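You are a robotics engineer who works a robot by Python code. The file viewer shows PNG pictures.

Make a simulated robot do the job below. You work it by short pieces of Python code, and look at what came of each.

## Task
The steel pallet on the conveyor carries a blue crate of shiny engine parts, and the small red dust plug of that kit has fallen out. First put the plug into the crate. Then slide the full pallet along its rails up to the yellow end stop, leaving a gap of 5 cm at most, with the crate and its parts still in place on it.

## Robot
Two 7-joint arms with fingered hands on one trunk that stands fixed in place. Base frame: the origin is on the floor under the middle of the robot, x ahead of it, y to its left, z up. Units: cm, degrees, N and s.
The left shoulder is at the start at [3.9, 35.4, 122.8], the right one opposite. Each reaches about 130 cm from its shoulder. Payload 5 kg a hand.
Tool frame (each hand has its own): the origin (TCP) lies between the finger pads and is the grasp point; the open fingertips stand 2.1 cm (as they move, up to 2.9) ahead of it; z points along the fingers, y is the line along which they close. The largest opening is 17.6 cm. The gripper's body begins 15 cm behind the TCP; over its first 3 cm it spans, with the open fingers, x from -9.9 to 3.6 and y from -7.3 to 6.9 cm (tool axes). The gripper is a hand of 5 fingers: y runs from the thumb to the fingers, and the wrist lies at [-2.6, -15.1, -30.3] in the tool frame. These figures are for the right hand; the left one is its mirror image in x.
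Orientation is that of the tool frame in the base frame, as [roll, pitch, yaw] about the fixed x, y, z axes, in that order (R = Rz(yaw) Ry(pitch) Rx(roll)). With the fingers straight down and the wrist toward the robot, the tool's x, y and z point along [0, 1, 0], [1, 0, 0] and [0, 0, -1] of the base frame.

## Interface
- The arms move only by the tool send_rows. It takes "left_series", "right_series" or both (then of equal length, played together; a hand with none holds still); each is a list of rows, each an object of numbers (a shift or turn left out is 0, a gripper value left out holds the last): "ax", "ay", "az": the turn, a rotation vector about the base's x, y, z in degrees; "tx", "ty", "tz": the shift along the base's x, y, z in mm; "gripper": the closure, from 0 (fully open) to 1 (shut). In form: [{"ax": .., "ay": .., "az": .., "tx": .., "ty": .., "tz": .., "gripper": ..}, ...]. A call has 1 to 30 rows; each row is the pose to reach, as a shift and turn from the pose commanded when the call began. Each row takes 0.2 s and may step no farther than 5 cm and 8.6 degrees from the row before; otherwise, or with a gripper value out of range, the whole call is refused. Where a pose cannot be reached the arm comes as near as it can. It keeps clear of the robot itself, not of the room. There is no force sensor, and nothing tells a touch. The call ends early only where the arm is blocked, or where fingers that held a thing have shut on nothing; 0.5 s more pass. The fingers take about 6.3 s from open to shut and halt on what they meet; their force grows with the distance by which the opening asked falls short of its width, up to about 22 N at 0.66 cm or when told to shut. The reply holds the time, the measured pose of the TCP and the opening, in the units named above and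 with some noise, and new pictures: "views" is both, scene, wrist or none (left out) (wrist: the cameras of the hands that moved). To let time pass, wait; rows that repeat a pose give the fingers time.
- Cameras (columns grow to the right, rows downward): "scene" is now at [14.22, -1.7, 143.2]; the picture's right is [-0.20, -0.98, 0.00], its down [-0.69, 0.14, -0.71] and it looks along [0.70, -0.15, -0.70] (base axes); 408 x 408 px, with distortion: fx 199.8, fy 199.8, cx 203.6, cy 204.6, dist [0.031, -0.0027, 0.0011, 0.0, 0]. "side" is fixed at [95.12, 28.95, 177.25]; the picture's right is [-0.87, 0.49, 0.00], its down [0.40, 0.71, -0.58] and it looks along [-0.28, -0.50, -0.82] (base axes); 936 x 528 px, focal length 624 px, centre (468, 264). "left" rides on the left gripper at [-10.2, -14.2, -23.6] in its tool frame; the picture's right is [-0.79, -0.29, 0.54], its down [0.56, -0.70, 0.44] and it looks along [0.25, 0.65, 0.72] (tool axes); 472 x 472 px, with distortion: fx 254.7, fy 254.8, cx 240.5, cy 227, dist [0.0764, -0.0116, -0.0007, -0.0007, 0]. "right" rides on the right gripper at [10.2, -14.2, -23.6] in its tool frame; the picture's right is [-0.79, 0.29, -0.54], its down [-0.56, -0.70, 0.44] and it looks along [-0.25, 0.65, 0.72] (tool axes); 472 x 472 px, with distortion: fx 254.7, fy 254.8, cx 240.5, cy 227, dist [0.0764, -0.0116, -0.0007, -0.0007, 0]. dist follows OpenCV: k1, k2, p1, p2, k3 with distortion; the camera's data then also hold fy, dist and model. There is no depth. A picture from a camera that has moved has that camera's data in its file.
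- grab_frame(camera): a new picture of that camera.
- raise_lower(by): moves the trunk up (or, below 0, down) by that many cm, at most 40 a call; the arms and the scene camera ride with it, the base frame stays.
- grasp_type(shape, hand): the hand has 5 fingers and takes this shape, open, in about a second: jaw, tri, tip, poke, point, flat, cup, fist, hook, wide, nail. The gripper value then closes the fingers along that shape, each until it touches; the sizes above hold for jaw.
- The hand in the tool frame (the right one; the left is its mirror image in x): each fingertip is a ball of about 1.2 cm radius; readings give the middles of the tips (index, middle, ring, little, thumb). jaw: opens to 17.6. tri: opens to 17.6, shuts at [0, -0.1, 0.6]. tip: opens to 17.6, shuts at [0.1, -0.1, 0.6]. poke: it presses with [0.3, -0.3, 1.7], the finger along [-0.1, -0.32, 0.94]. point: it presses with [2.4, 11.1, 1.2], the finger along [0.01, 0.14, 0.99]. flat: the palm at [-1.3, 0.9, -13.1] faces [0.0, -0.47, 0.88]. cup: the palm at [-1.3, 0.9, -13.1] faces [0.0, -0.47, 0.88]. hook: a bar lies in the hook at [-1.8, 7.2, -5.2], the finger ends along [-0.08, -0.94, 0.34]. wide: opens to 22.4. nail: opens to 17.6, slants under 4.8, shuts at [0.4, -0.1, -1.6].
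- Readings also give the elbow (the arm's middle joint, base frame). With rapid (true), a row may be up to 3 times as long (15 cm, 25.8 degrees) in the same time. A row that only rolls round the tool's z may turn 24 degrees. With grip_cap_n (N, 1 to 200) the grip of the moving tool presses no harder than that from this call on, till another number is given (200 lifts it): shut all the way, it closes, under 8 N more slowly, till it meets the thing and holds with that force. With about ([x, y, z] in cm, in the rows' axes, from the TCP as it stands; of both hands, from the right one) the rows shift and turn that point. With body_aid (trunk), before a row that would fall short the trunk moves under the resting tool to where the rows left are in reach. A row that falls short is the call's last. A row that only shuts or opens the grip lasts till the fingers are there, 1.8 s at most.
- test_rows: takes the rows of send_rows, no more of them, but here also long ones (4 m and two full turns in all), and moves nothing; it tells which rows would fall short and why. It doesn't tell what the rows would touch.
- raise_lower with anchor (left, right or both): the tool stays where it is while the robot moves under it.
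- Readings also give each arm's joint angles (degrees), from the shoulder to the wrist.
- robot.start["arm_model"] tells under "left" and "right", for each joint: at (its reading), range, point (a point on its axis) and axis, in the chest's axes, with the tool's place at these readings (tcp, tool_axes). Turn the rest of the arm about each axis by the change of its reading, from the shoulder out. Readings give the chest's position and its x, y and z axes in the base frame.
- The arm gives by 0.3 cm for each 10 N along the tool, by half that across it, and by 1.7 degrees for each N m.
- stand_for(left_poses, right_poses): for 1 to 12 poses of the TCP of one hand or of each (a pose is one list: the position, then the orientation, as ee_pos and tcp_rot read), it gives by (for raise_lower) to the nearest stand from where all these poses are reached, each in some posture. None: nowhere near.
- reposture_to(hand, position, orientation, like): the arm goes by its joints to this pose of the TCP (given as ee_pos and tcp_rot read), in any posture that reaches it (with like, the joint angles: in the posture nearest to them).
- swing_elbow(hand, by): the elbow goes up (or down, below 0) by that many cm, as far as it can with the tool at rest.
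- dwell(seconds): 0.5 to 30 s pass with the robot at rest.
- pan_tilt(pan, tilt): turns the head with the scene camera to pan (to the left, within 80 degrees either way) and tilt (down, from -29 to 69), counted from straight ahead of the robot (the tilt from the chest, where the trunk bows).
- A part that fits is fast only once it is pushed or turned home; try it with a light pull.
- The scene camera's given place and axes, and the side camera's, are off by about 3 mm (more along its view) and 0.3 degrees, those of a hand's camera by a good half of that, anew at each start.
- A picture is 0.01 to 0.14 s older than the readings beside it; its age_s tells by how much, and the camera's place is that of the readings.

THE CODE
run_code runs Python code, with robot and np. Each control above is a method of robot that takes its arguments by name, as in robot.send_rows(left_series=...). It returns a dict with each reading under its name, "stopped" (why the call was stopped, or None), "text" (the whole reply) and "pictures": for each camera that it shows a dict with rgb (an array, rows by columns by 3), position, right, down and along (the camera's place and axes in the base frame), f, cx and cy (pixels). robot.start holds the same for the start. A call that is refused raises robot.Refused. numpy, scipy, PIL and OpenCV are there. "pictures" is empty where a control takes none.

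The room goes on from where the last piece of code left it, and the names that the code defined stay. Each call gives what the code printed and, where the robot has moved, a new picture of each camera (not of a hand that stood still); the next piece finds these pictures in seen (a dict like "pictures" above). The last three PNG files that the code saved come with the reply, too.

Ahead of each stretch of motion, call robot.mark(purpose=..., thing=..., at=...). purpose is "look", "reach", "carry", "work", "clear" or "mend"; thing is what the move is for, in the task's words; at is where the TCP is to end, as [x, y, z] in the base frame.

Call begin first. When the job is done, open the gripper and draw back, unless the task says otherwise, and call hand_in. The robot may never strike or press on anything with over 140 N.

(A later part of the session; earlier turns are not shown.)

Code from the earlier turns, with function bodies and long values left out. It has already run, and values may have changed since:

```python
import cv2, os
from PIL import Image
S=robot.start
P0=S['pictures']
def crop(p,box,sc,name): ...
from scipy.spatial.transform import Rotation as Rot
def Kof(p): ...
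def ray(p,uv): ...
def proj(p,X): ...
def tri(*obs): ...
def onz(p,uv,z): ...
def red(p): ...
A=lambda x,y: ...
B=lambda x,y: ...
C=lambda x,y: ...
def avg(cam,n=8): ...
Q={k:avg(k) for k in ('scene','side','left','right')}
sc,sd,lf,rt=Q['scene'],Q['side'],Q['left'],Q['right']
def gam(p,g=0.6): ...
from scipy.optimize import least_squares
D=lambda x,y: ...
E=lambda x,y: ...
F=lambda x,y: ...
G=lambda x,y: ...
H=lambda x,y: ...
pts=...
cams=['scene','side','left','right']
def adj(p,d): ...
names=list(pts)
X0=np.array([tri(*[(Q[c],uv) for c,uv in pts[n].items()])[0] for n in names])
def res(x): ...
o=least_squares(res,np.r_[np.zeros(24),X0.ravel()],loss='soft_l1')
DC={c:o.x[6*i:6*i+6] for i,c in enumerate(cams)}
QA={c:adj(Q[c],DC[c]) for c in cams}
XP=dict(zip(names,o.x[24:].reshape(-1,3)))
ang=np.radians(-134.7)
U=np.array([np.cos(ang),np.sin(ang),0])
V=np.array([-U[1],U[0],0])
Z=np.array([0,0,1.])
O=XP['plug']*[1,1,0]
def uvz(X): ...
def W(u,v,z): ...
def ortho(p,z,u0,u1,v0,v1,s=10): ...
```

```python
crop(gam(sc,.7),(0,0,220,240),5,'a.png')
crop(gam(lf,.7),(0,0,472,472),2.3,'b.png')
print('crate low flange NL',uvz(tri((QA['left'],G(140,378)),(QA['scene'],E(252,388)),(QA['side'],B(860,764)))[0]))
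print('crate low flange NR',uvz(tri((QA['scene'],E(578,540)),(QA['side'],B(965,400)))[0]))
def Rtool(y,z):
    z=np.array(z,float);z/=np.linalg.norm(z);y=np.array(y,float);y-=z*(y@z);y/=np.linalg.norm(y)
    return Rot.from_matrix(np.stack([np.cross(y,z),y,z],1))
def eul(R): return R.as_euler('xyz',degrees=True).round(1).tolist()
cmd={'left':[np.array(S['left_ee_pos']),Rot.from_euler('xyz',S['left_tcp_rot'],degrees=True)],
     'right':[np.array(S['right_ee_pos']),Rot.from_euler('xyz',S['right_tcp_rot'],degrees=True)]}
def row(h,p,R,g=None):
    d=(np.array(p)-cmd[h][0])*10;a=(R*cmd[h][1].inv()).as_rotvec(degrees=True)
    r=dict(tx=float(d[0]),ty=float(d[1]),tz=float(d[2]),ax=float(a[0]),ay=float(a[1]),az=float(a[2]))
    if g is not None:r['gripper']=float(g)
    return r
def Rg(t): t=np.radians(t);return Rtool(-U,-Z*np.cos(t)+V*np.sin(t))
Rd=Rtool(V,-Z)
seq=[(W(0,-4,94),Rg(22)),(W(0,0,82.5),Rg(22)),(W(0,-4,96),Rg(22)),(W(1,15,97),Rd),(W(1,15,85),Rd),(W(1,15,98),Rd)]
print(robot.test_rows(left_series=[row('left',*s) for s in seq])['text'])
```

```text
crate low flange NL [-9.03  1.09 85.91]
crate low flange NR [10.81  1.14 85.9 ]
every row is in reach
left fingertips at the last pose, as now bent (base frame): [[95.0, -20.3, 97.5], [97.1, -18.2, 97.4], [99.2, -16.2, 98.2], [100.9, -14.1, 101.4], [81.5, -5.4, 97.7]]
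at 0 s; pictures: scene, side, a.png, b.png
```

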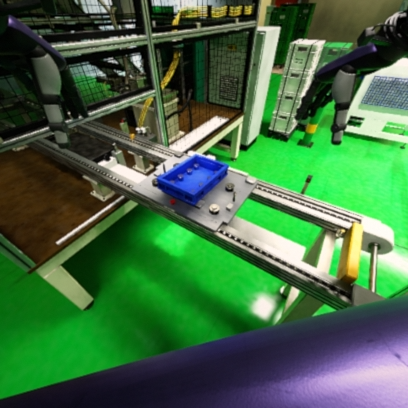

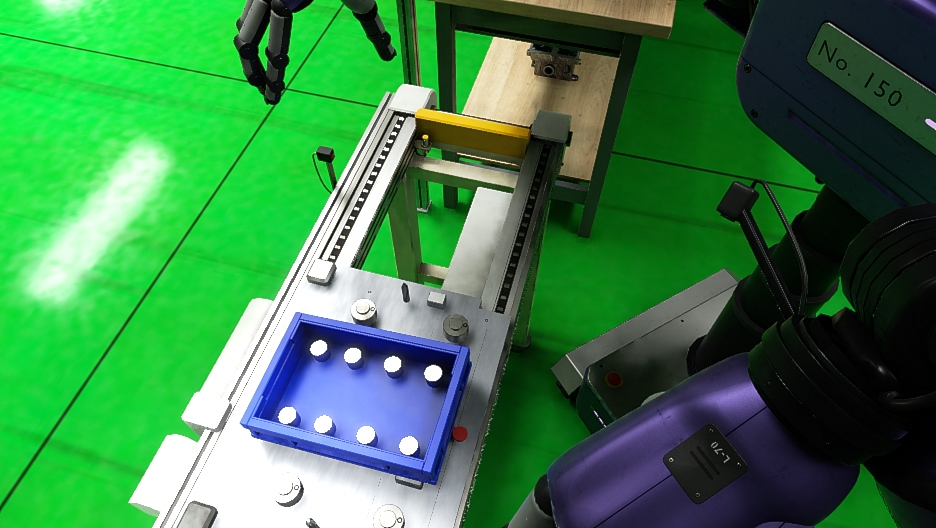

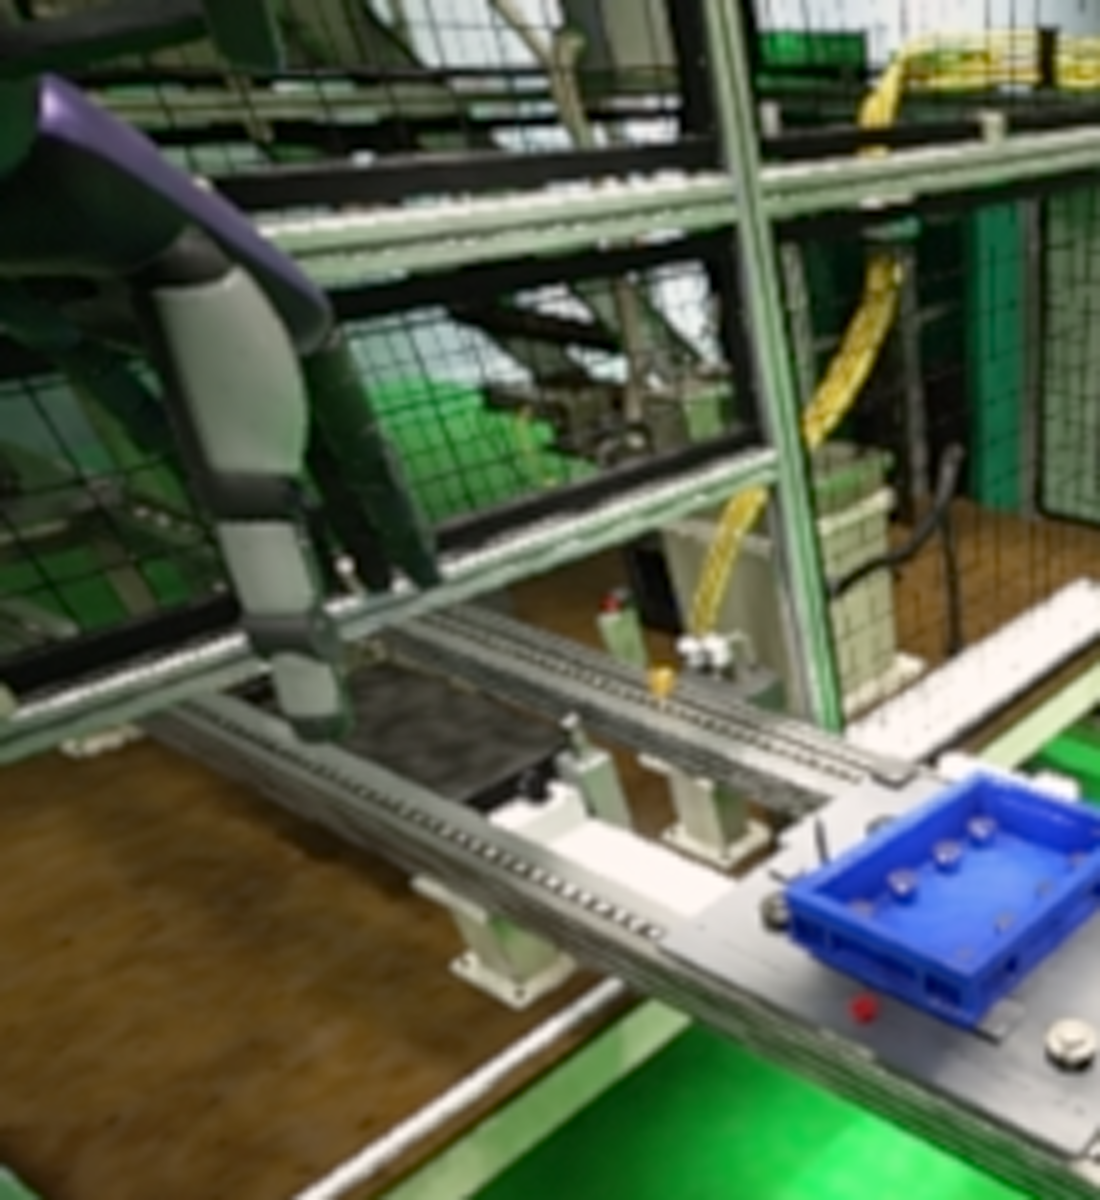

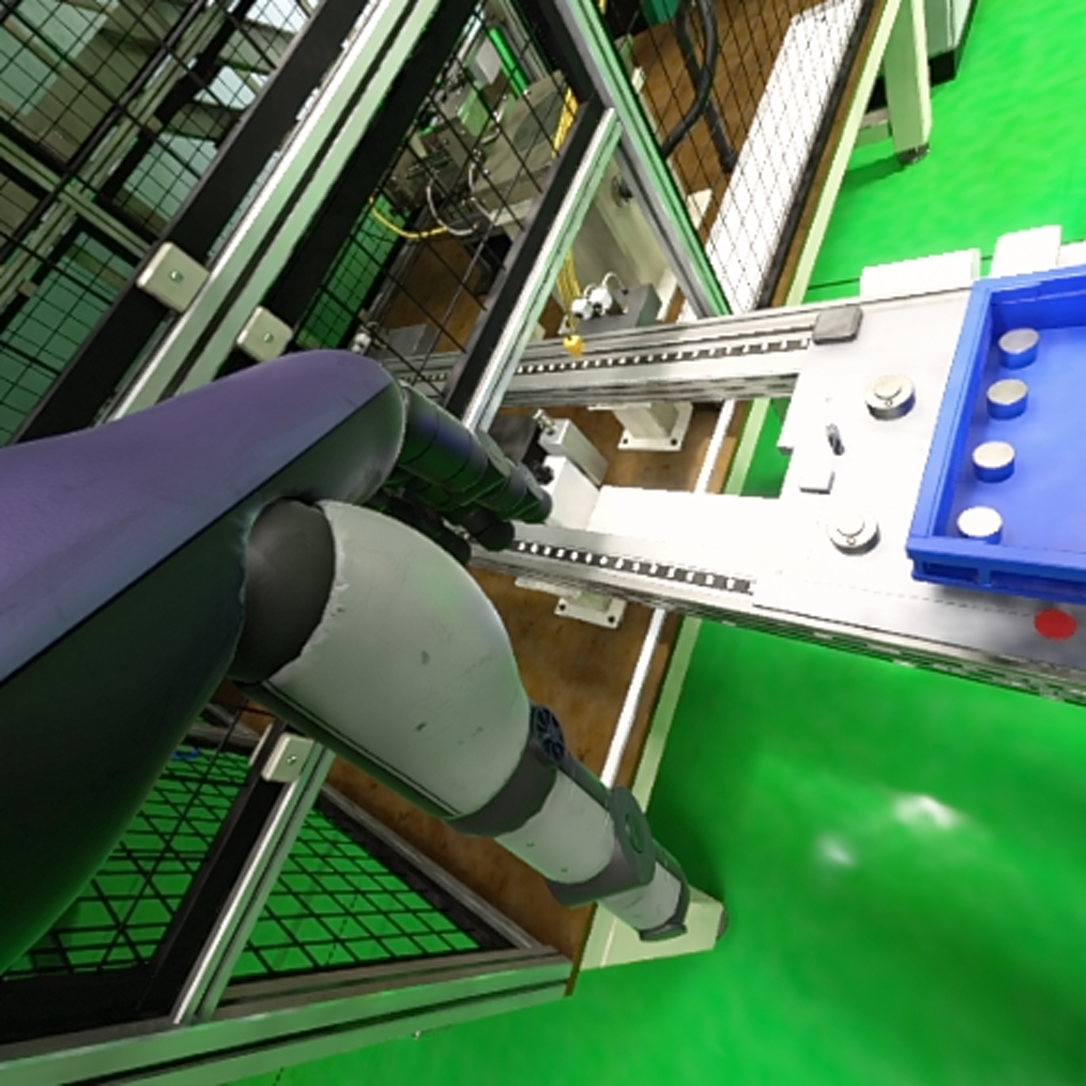

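```python
print('fence',uvz(tri((QA['scene'],(775/5-.4,460/5-.4)),(QA['left'],(615/2.3-.3,113/2.3-.3)))[0]),tri((QA['scene'],(775/5-.4,460/5-.4)),(QA['left'],(615/2.3-.3,113/2.3-.3))))
print('elbow',uvz(S['left_elbow']),'tcp',uvz(S['left_ee_pos']),'shoulder',uvz([3.9,35.4,122.8]),'right tcp',uvz(S['right_ee_pos']),uvz(S['right_elbow']),uvz([3.9,-35.4,122.8]))
AM=S['arm_model']
def fk(h,q,st=None):
    st=st or last
    m=AM[h];R=Rot.identity();t=np.zeros(3);ps=[]
    for i in range(7):
        p=np.array(m['point'][i]);a=np.array(m['axis'][i])
        ps.append(R.apply(p)+t)
        Ri=Rot.from_rotvec(a*np.radians(q[i]-m['at'][i]));ti=p-Ri.apply(p)
        t=R.apply(ti)+t;R=R*Ri
    Cc=Rot.from_matrix(np.array(st['chest axes']).T);c=np.array(st['chest position'])
    return Cc.apply(R.apply(m['tcp'])+t)+c, Cc*R*Rot.from_matrix(np.array(m['tool_axes']).T), Cc.apply(np.array(ps))+c
last=S
p,R,ps=fk('left',S['left_joint angles']);print(p,eul(R),ps)
```

```text
fence [-42.29  41.57 110.32] (array([138.13,  -0.29, 110.32]), [0.06, 0.06])
elbow [-19.68 -61.22 116.73] tcp [-17.48 -17.64 118.42] shoulder [ 26.76 -78.94 122.8 ] right tcp [ 41.33  33.33 113.42] [ 87.09  18.38 111.92] [ 77.08 -29.14 122.8 ]
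[ 76.84849657  23.60933107 119.55047128] [179.3, -0.1, 90.2] [[  3.89270784  26.84       122.83024827]
 [  3.89270784  35.41       122.83024827]
 [ 16.95680683  42.26465036 120.22485272]
 [ 49.04234064  56.1245694  116.67491406]
 [ 55.379646    47.2541184  127.26341537]
 [ 61.37749488  26.14860376 149.62883422]
 [ 64.75000376  26.16464723 145.27865876]]
at 0 s; pictures: none, as the robot has not moved
```

```python
from scipy.spatial.transform import Slerp
grip={'left':0.,'right':0.}
def ease(n): t=np.arange(1,n+1)/n;return t*t*(3-2*t)
def line(p0,R0,p1,R1,n,g0=None,g1=None,e=True):
    s=ease(n) if e else np.arange(1,n+1)/n
    sl=Slerp([0,1],Rot.concatenate([R0,R1]))
    return [(np.array(p0)*(1-t)+np.array(p1)*t,sl(t),None if g1 is None else g0+(g1-g0)*(i+1)/n) for i,t in enumerate(s)]
def pose(h,r=None):
    r=r or last;return np.array(r[h+'_ee_pos']),Rot.from_euler('xyz',r[h+'_tcp_rot'],degrees=True)
def tips(h,r=None):
    r=r or last;p,R=pose(h,r);return p+R.apply(np.array(r[h+'_fingertips']))
def play(h,path,**kw):
    global last
    r=robot.send_rows(**{h+'_series':[row(h,*s) for s in path]},**kw)
    last=r;print(r['text'])
    if r['stopped']: print('STOPPED',r['stopped']);cmd[h]=list(pose(h))
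    else: cmd[h]=[np.array(path[-1][0]),path[-1][1]]
    gs=[s[2] for s in path if len(s)>2 and s[2] is not None]
    if gs:grip[h]=gs[-1]
    print('tcp uvz',uvz(pose(h)[0]),'cmd',uvz(cmd[h][0]),'rot err',(pose(h)[1]*cmd[h][1].inv()).as_rotvec(degrees=True).round(2));print('tips',uvz(tips(h)).tolist())
    return r
Rp=Rg(20);pre=W(0,0,82)-Rp.apply([0,0,9.])
robot.mark(purpose='reach',thing='red dust plug',at=W(0,0,82).round(1).tolist())
last=robot.grasp_type(shape='nail',hand='left');print(last['text'])
r=play('left',line(*cmd['left'],pre,Rp,24,0,0.77))
```

```text
time: 0.9
left_ee_pos: [78.55, 23.74, 118.45]
left_tcp_rot: [-179.9, -0.1, 90.2]
left_width: 16.86
left_shape: nail
left_fingertips: [[-0.05, 10.02, 0.5], [1.65, -0.61, -7.52], [4.4, -1.32, -9.38], [6.4, -1.58, -9.91], [-0.02, -10.13, 0.36]]
left_joint angles: [83.2, 27.1, -40.2, 105.4, 49.9, -116.8, 48.9]
left_elbow: [49.04, 56.13, 116.82]
right_ee_pos: [73.25, -53.93, 113.47]
right_tcp_rot: [-179.8, 0.2, 90.0]
right_width: 17.56
right_shape: jaw
right_fingertips: [[1.11, 10.03, 0.58], [-1.91, 9.98, 0.65], [-4.78, 10.05, 0.1], [-7.5, 9.73, -3.23], [0.04, -10.04, 0.41]]
right_joint angles: [64.8, 56.2, -21.1, 111.0, 62.2, -105.4, 30.0]
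right_elbow: [30.64, -75.95, 111.92]
trunk travel left (down, up): [-38.8, 41.3]
chest position: [3.66, -0.02, 122.92]
chest axes: [[0.9959, 0.0, -0.0909], [0.0, 1.0, 0.0001], [0.0909, -0.0001, 0.9959]]
head pan, tilt: [-11.8, 43.6]
time: 6.9
left_ee_pos: [76.41, 0.88, 90.63]
left_tcp_rot: [-179.8, 19.9, 135.2]
left_width: 3.93
left_shape: nail
left_fingertips: [[-0.29, 3.24, -1.35], [1.6, -0.74, -8.22], [4.25, -1.19, -9.64], [6.32, -1.4, -10.98], [-0.32, -3.38, -1.67]]
left_joint angles: [85.0, 15.6, -84.6, 107.5, 41.4, -108.4, 134.4]
left_elbow: [52.3, 45.38, 115.1]
right_ee_pos: [73.26, -53.93, 113.46]
right_tcp_rot: [-179.8, 0.2, 90.0]
right_width: 17.56
right_shape: jaw
right_fingertips: [[1.11, 10.03, 0.58], [-1.91, 9.98, 0.65], [-4.78, 10.05, 0.1], [-7.5, 9.73, -3.23], [0.04, -10.04, 0.41]]
right_joint angles: [64.8, 56.2, -21.0, 111.0, 62.2, -105.4, 30.0]
right_elbow: [30.64, -75.95, 111.92]
left joints allow a turn about the tool's z of: [120.0, -50.0]
trunk travel left (down, up): [-38.8, 41.3]
chest position: [3.66, -0.01, 122.92]
chest axes: [[0.9959, 0.0, -0.0909], [0.0, 1.0, 0.0], [0.0909, 0.0, 0.9959]]
head pan, tilt: [-11.8, 43.6]
tcp uvz [ 0.29 -3.12 90.63] cmd [-0.   -3.08 90.46] rot err [-0.06  0.2  -0.17]
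tips [[-2.96, -3.3, 91.99], [0.99, -7.43, 97.82], [1.43, -10.4, 98.25], [1.63, -12.81, 98.81], [3.66, -3.4, 92.32]]
at 7 s; pictures: scene, left, side
```

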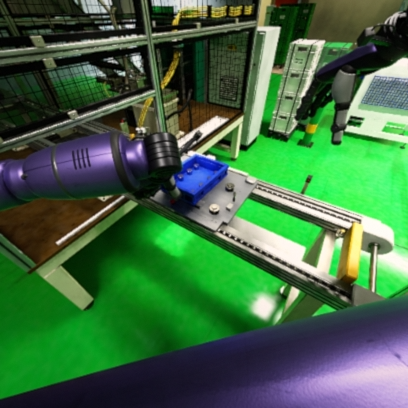

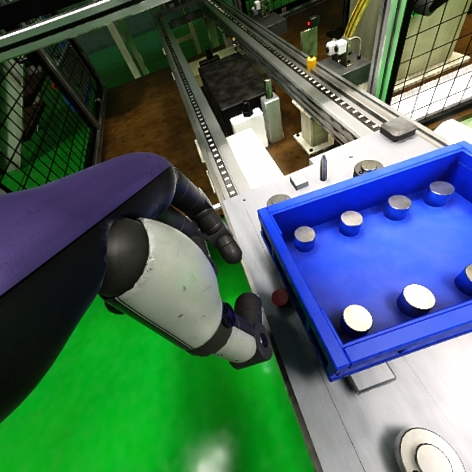

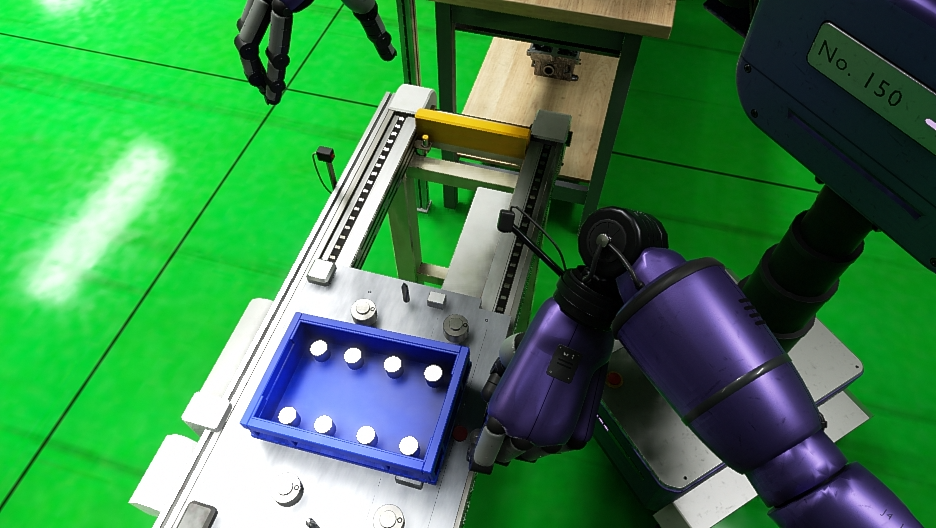

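```python
L1=avg('left');S1=avg('side')
def overlay(p,Xs,box,scl,name,g=.6,rad=None):
    x0,y0,x1,y1=box
    im=gam(p,g) if 'f32' in p else (255*(p['rgb']/255.)**g).astype(np.uint8)
    c=cv2.resize(np.ascontiguousarray(im[y0:y1,x0:x1]),None,fx=scl,fy=scl,interpolation=cv2.INTER_CUBIC)
    for X in Xs:
        uv=proj(p,X)[0];q=(int((uv[0]-x0+.5)*scl),int((uv[1]-y0+.5)*scl))
        cv2.circle(c,q,2,(255,255,0),-1)
        if rad: cv2.circle(c,q,int(rad*p['f']/((X-p['position'])@p['along'])*scl),(255,255,0),1)
    Image.fromarray(c).save(name)
T=tips('left')
overlay(L1,[T[0],T[4],XP['plug'],XP['cNL'],XP['cNR']],(170,180,370,400),5,'a.png',rad=1.2)
overlay(adj(S1,DC['side']),[T[0],T[4],XP['plug']],(420,310,620,500),5,'b.png',rad=1.2)
crop(gam(L1,.5),(255,272,305,322),18,'c.png')
print(uvz(L1['position']))
```

```text
[ 14.5   -1.58 116.45]
at 7 s; pictures: a.png, b.png, c.png
```

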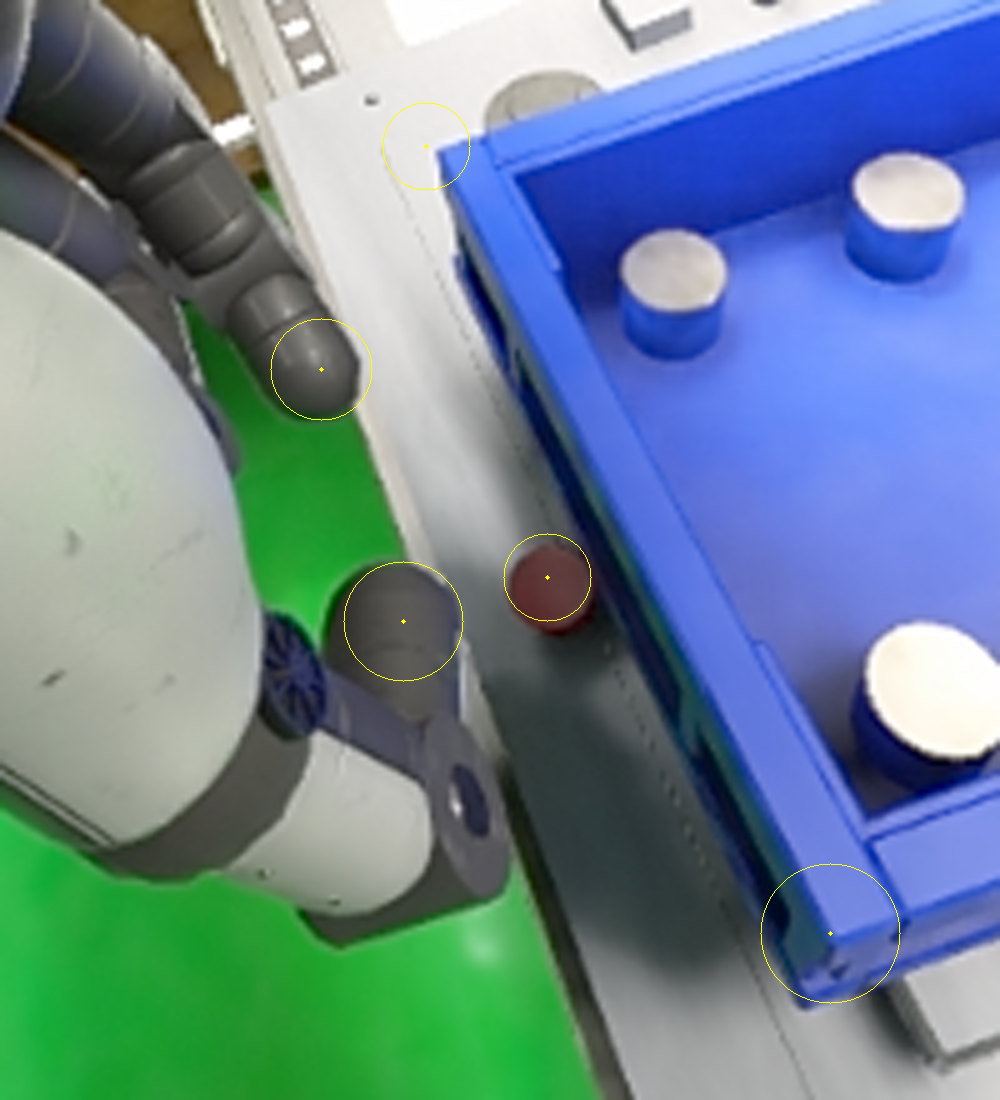

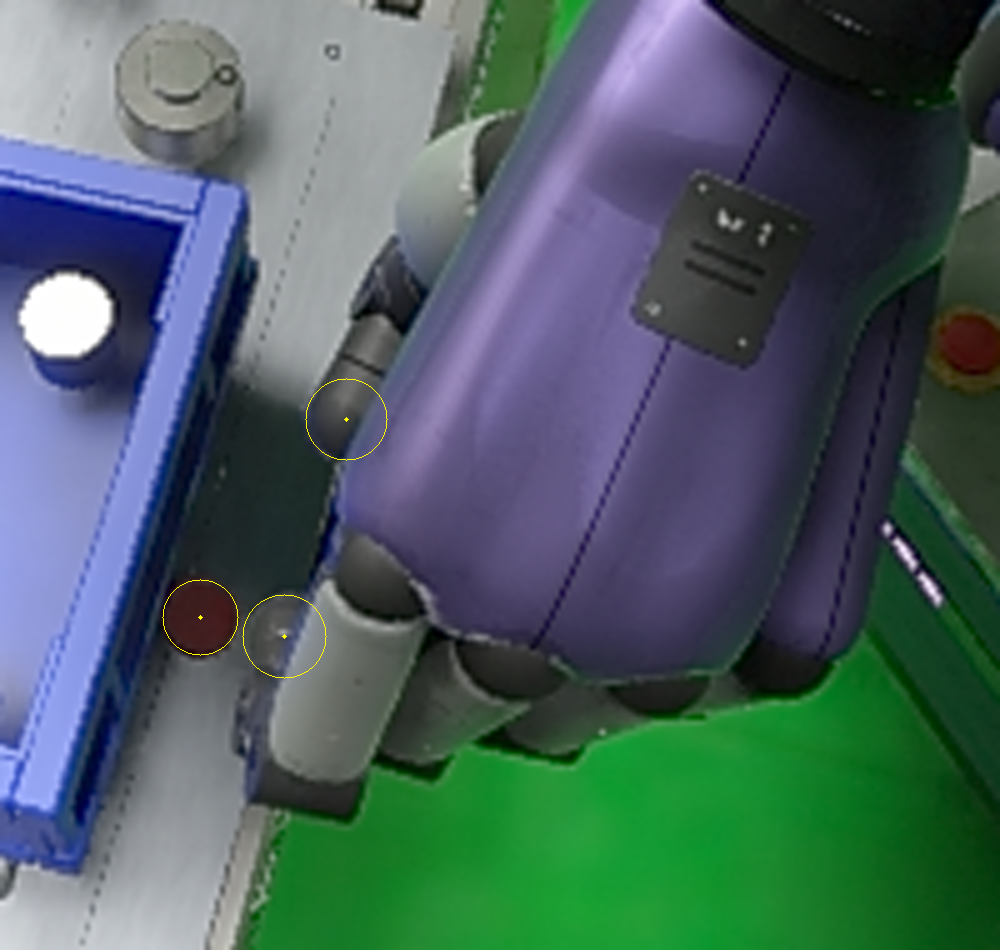

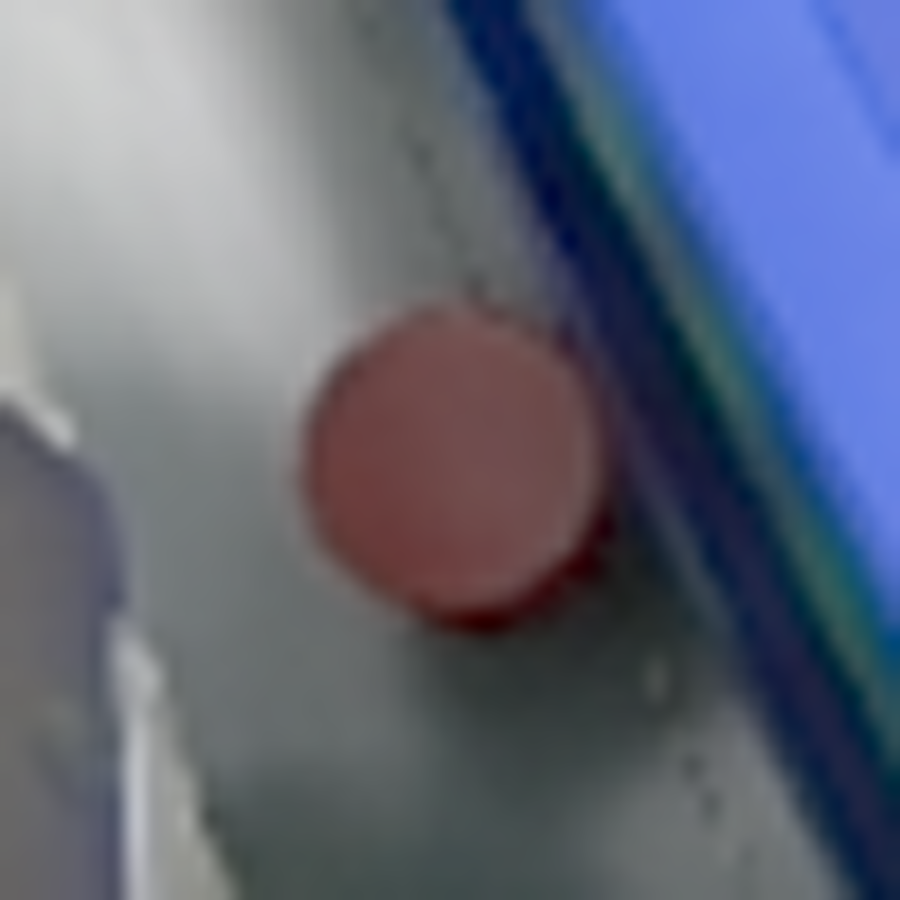

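```python
I=lambda x,y:(170+(x+.5)/5-.5,180+(y+.5)/5-.5)
J=lambda x,y:(420+(x+.5)/5-.5,310+(y+.5)/5-.5)
crop(gam(L1,1.6),(210,110,472,260),5,'a.png')
crop(gam(L1,.9),(300,250,472,472),5,'b.png')
crop(gam(lf,5),(320,150,420,275),9,'c.png')
```

```text
at 7 s; pictures: a.png, b.png, c.png
```

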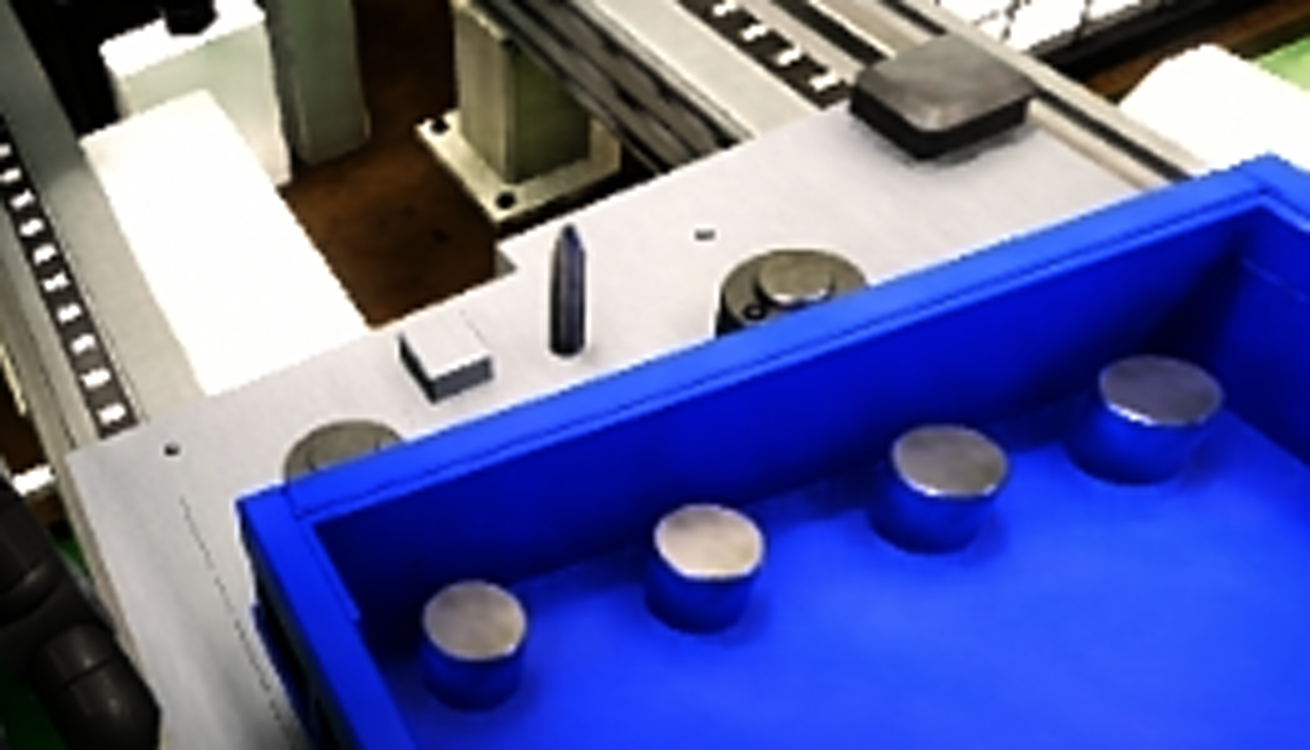

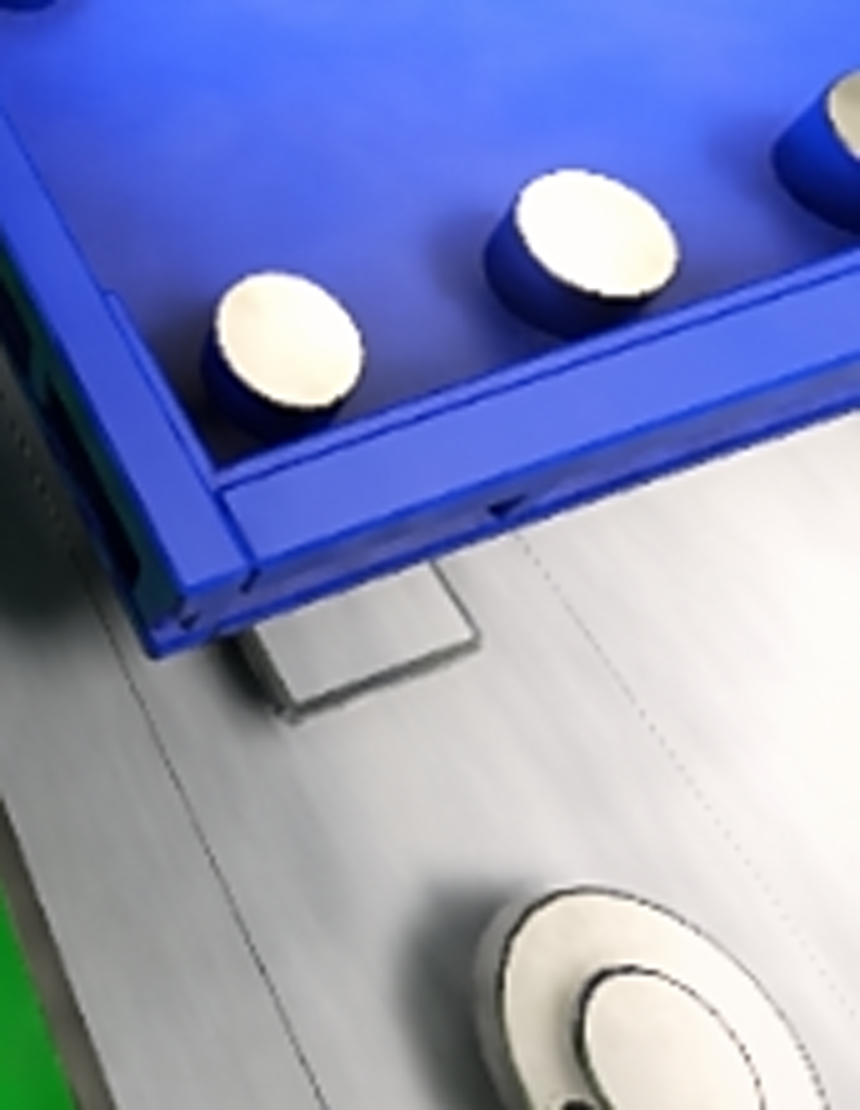

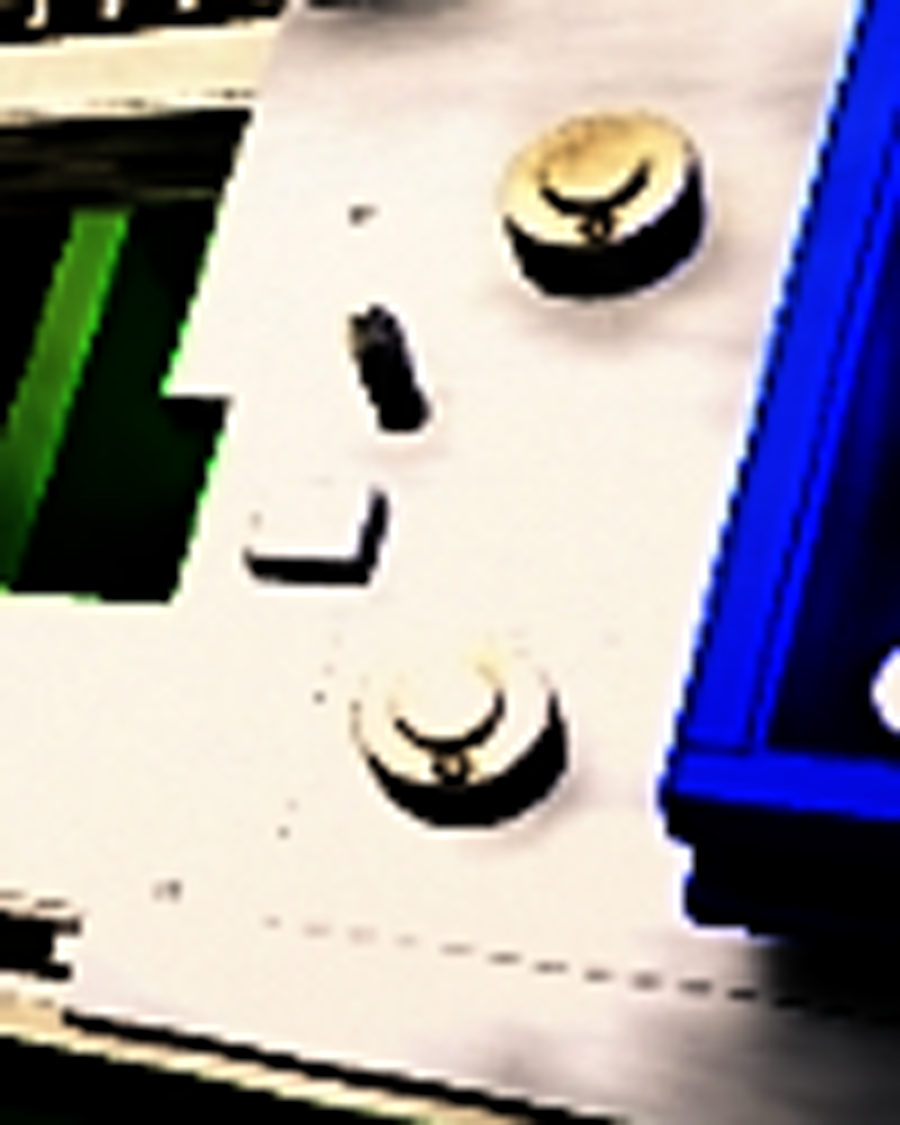

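```python
mk=lambda x0,y0,s:(lambda x,y:(x0+(x+.5)/s-.5,y0+(y+.5)/s-.5))
Ka,Kb,Kc,Kp=mk(210,110,5),mk(300,250,5),mk(320,150,9),mk(255,272,18)
Q['L1']=L1
for n,uv in dict(plug=Kp(457,457),cNL=Ka(238,500),cNR=Kb(183,587),cFL=Ka(1270,152),p4=Ka(474,620),p3=Ka(708,541),p2=Ka(949,460),p1=Ka(1160,390),holeL=Ka(704,234),pinL=Ka(571,226),palNL=Ka(66,456),bFL=Ka(797,272)).items(): pts[n]['L1']=uv
pts['holeL']['left']=Kc(361,213);pts['palNL']['left']=Kc(64,1012)
pts['holeNL']=dict(left=Kc(167,890),L1=Ka(172,449))
pts['notch']=dict(left=Kc(163,391),L1=Ka(497,242))
pts['notch2']=dict(left=Kc(230,398),L1=Ka(517,269))
pts['p8']=dict(side=J(67,315),L1=Kb(289,340),scene=E(567,412))
pts['p7']=dict(side=B(728,401),L1=Kb(597,234),scene=E(637,355))
pts['lowNR']=dict(side=B(965,400),L1=Kb(153,657),scene=E(578,540))
pts['lowNL']=dict(left=G(140,378),scene=E(252,388),side=B(860,764),L1=Ka(253,615))
cams=['scene','side','left','right','L1']
names=list(pts)
X0=np.array([tri(*[(Q[c],uv) for c,uv in pts[n].items()])[0] for n in names])
flat=[names.index(n) for n in('hole','holeL','holeNL','notch','notch2','palNR','palNL','palNR2')]
def res(x):
    r=[];cs={c:adj(Q[c],x[6*i:6*i+6]) for i,c in enumerate(cams)}
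    X=x[30:].reshape(-1,3)
    for j,n in enumerate(names):
        for c,uv in pts[n].items(): r+=list((proj(cs[c],X[j])[0]-uv)/0.4)
    for i,c in enumerate(cams):
        s=1 if i<2 else .6
        r+=list(x[6*i:6*i+3]/(.25*s))+list(x[6*i+3:6*i+6]/(.3*s))
    r+=list((X[flat,2]-X[flat,2].mean())/.05)
    return np.array(r)
o=least_squares(res,np.r_[np.zeros(30),X0.ravel()],loss='soft_l1')
print(o.x[:30].reshape(5,6).round(2),o.cost)
DC={c:o.x[6*i:6*i+6] for i,c in enumerate(cams)}
QA={c:adj(Q[c],DC[c]) for c in cams}
XP=dict(zip(names,o.x[30:].reshape(-1,3)))
for n in names: print(n,XP[n].round(2),uvz(XP[n]))
print('plug by raw L1',uvz(onz(L1,Kp(457,457),XP['plug'][2])))
print('white plate corner',uvz(tri((QA['L1'],Ka(205,90)),(QA['left'],(603/2.3-.3,487/2.3-.3)))[0]))
print('white plate end',uvz(tri((QA['side'],F(712,468)),(QA['scene'],A(781,510)))[0]))
print('block top',uvz(tri((QA['L1'],Ka(430,376)),(QA['left'],Kc(362,562)))[0]),uvz(tri((QA['L1'],Ka(400,335)),(QA['left'],Kc(245,552)))[0]))
```

```text
[[-0.25  0.01  0.16  0.19  0.02  0.01]
 [-0.04 -0.14 -0.12  0.25  0.36 -0.15]
 [-0.03 -0.04  0.01 -0.08  0.05 -0.06]
 [ 0.02 -0.03 -0.02 -0.03 -0.02 -0.06]
 [ 0.1   0.16  0.   -0.07 -0.06  0.15]] 36.90251508034202
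plug [78.74 -1.18 83.29] [ 1.100e-01 -2.000e-02  8.329e+01]
cNL [86.29  4.28 91.06] [-9.08  1.51 91.06]
cFL [106.94 -16.59  88.84] [-8.77 30.87 88.84]
cNR [72.35 -9.8  91.29] [10.73  1.5  91.29]
cFR [ 93.22 -30.48  88.6 ] [10.76 30.89 88.6 ]
bNL [93.79  5.04 85.19] [-14.89   6.3   85.19]
bFL [104.73  -6.16  85.17] [-14.62  21.96  85.17]
bNR [ 70.3  -17.95  84.64] [17.97  5.78 84.64]
bFR [ 82.76 -28.37  85.19] [16.62 21.96 85.19]
p1 [100.75 -15.8   85.8 ] [-4.98 25.91 85.8 ]
p2 [ 96.49 -11.58  86.32] [-4.98 19.91 86.32]
p3 [91.64 -6.7  86.9 ] [-5.04 13.03 86.9 ]
p4 [86.85 -1.94 87.48] [-5.05  6.28 87.48]
p5 [ 92.32 -24.02  86.29] [ 6.8  25.7  86.29]
hole [ 80.02 -32.57  81.95] [21.53 22.97 81.95]
holeL [110.18  -2.3   81.93] [-21.21  23.11  81.93]
pinL [103.15   0.6   87.37] [-18.32  16.08  87.37]
pinR [ 74.89 -27.93  87.16] [21.84 16.06 87.16]
palNR [ 60.41 -15.74  81.92] [23.35 -2.81 81.92]
palNL [93.18 17.21 81.93] [-23.11  -2.69  81.93]
palNR2 [ 63.11 -21.58  81.94] [25.61  3.22 81.94]
holeNL [94.71 13.17 81.93] [-21.32   1.24  81.93]
notch [108.53   5.08  81.94] [-25.29  16.75  81.94]
notch2 [107.08   3.79  81.94] [-23.35  16.63  81.94]
p8 [ 78.4  -10.42  87.45] [ 6.92  6.24 87.45]
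p7 [ 83.18 -15.21  86.92] [ 6.96 13.   86.92]
lowNR [71.96 -9.53 85.95] [10.82  1.04 85.95]
lowNL [85.86  4.61 86.14] [-9.01  0.97 86.14]
plug by raw L1 [ 0.29  0.   83.29]
white plate corner [-50.32  11.58  78.23]
white plate end [54.73 11.37 78.28]
block top [-18.14  10.68  83.54] [-21.26  10.92  83.09]
at 7 s; pictures: none, as the robot has not moved
```

```python
SA=adj(S1,DC['side']);LA=QA['L1']
Xs=[]
for uv in (J(236,730),J(250,798),J(356,295),J(397,205),J(338,480)):
    for z in np.arange(93,108,1.): Xs.append(onz(SA,uv,z))
    print([uvz(onz(SA,uv,z)).tolist() for z in (94,96,98,100,104)])
overlay(LA,Xs,(90,140,290,380),5,'a.png')
```

```text
[[-6.38, -2.84, 94.0], [-7.01, -3.0, 96.0], [-7.64, -3.16, 98.0], [-8.28, -3.33, 100.0], [-9.54, -3.64, 104.0]]
[[-8.02, -3.68, 94.0], [-8.62, -3.82, 96.0], [-9.21, -3.96, 98.0], [-9.81, -4.1, 100.0], [-11.0, -4.37, 104.0]]
[[6.85, -2.86, 94.0], [5.9, -3.03, 96.0], [4.95, -3.18, 98.0], [4.01, -3.34, 100.0], [2.1, -3.66, 104.0]]
[[10.02, -3.33, 94.0], [8.99, -3.47, 96.0], [7.97, -3.63, 98.0], [6.94, -3.77, 100.0], [4.88, -4.07, 104.0]]
[[1.2, -3.75, 94.0], [0.38, -3.89, 96.0], [-0.43, -4.03, 98.0], [-1.24, -4.16, 100.0], [-2.88, -4.44, 104.0]]
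at 7 s; pictures: a.png
```

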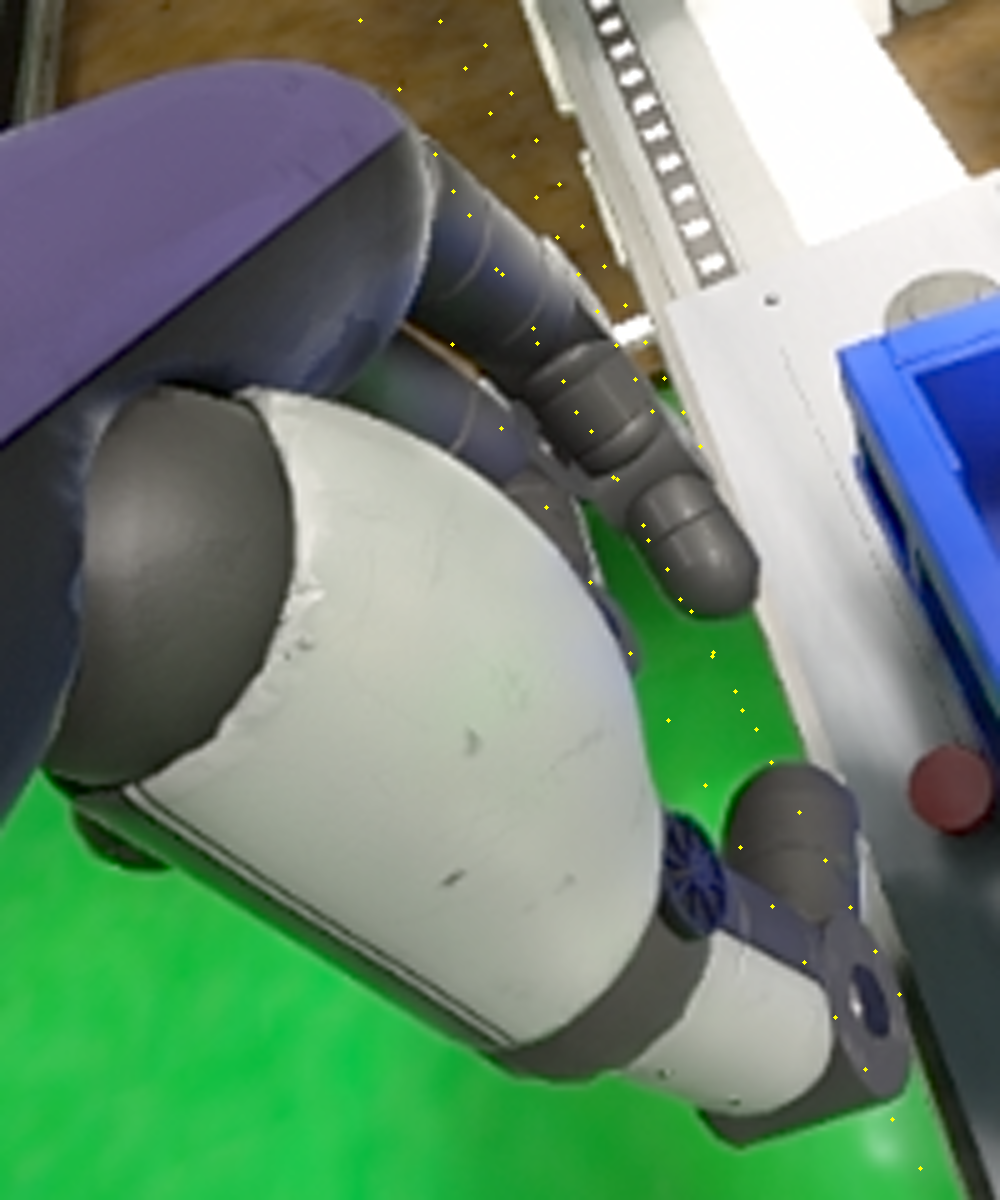

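```python
T=tips('left');mid=(T[0]+T[4])/2
tgt=cmd['left'][0]+(W(0.2,0.0,83.55)-mid)
robot.mark(purpose='reach',thing='red dust plug',at=tgt.round(1).tolist())
r=play('left',line(*cmd['left'],tgt,Rp,10,0.77,0.795))
L2=avg('left',6);S2=avg('side',6);T=tips('left')
overlay(L2,[T[0],T[4],XP['plug']],(180,200,320,380),6,'a.png',g=.5,rad=1.2)
overlay(adj(S2,DC['side']),[T[0],T[4],XP['plug']],(410,360,530,500),7,'b.png',g=.5,rad=1.2)
```

```text
time: 9.4
left_ee_pos: [78.92, -1.31, 82.07]
left_tcp_rot: [-180.0, 19.9, 135.2]
left_width: 3.6
left_shape: nail
left_fingertips: [[-0.35, 3.14, -1.37], [1.58, -0.69, -8.33], [4.43, -1.17, -9.78], [6.36, -1.4, -10.8], [-0.22, -3.24, -1.69]]
left_joint angles: [80.9, 12.8, -89.3, 100.3, 36.0, -101.9, 135.0]
left_elbow: [51.98, 42.99, 111.37]
right_ee_pos: [73.49, -54.02, 113.38]
right_tcp_rot: [-179.8, 0.2, 90.0]
right_width: 17.56
right_shape: jaw
right_fingertips: [[1.11, 10.03, 0.58], [-1.91, 9.98, 0.65], [-4.78, 10.05, 0.1], [-7.5, 9.73, -3.23], [0.04, -10.04, 0.41]]
right_joint angles: [64.7, 56.2, -21.0, 110.9, 62.2, -105.3, 29.9]
right_elbow: [30.64, -75.95, 111.92]
left joints allow a turn about the tool's z of: [360.0, -50.0]
trunk travel left (down, up): [-38.8, 41.3]
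chest position: [3.68, -0.02, 122.93]
chest axes: [[0.9959, 0.0, -0.091], [0.0, 1.0, 0.0002], [0.091, -0.0002, 0.9959]]
head pan, tilt: [-11.8, 43.6]
tcp uvz [8.000e-02 2.000e-01 8.207e+01] cmd [-0.15  0.27 81.85] rot err [ 0.07  0.07 -0.1 ]
tips [[-3.06, 0.07, 83.48], [0.76, -4.12, 89.36], [1.24, -7.3, 89.76], [1.46, -9.46, 90.06], [3.32, -0.17, 83.73]]
at 9 s; pictures: scene, left, side, a.png, b.png
```

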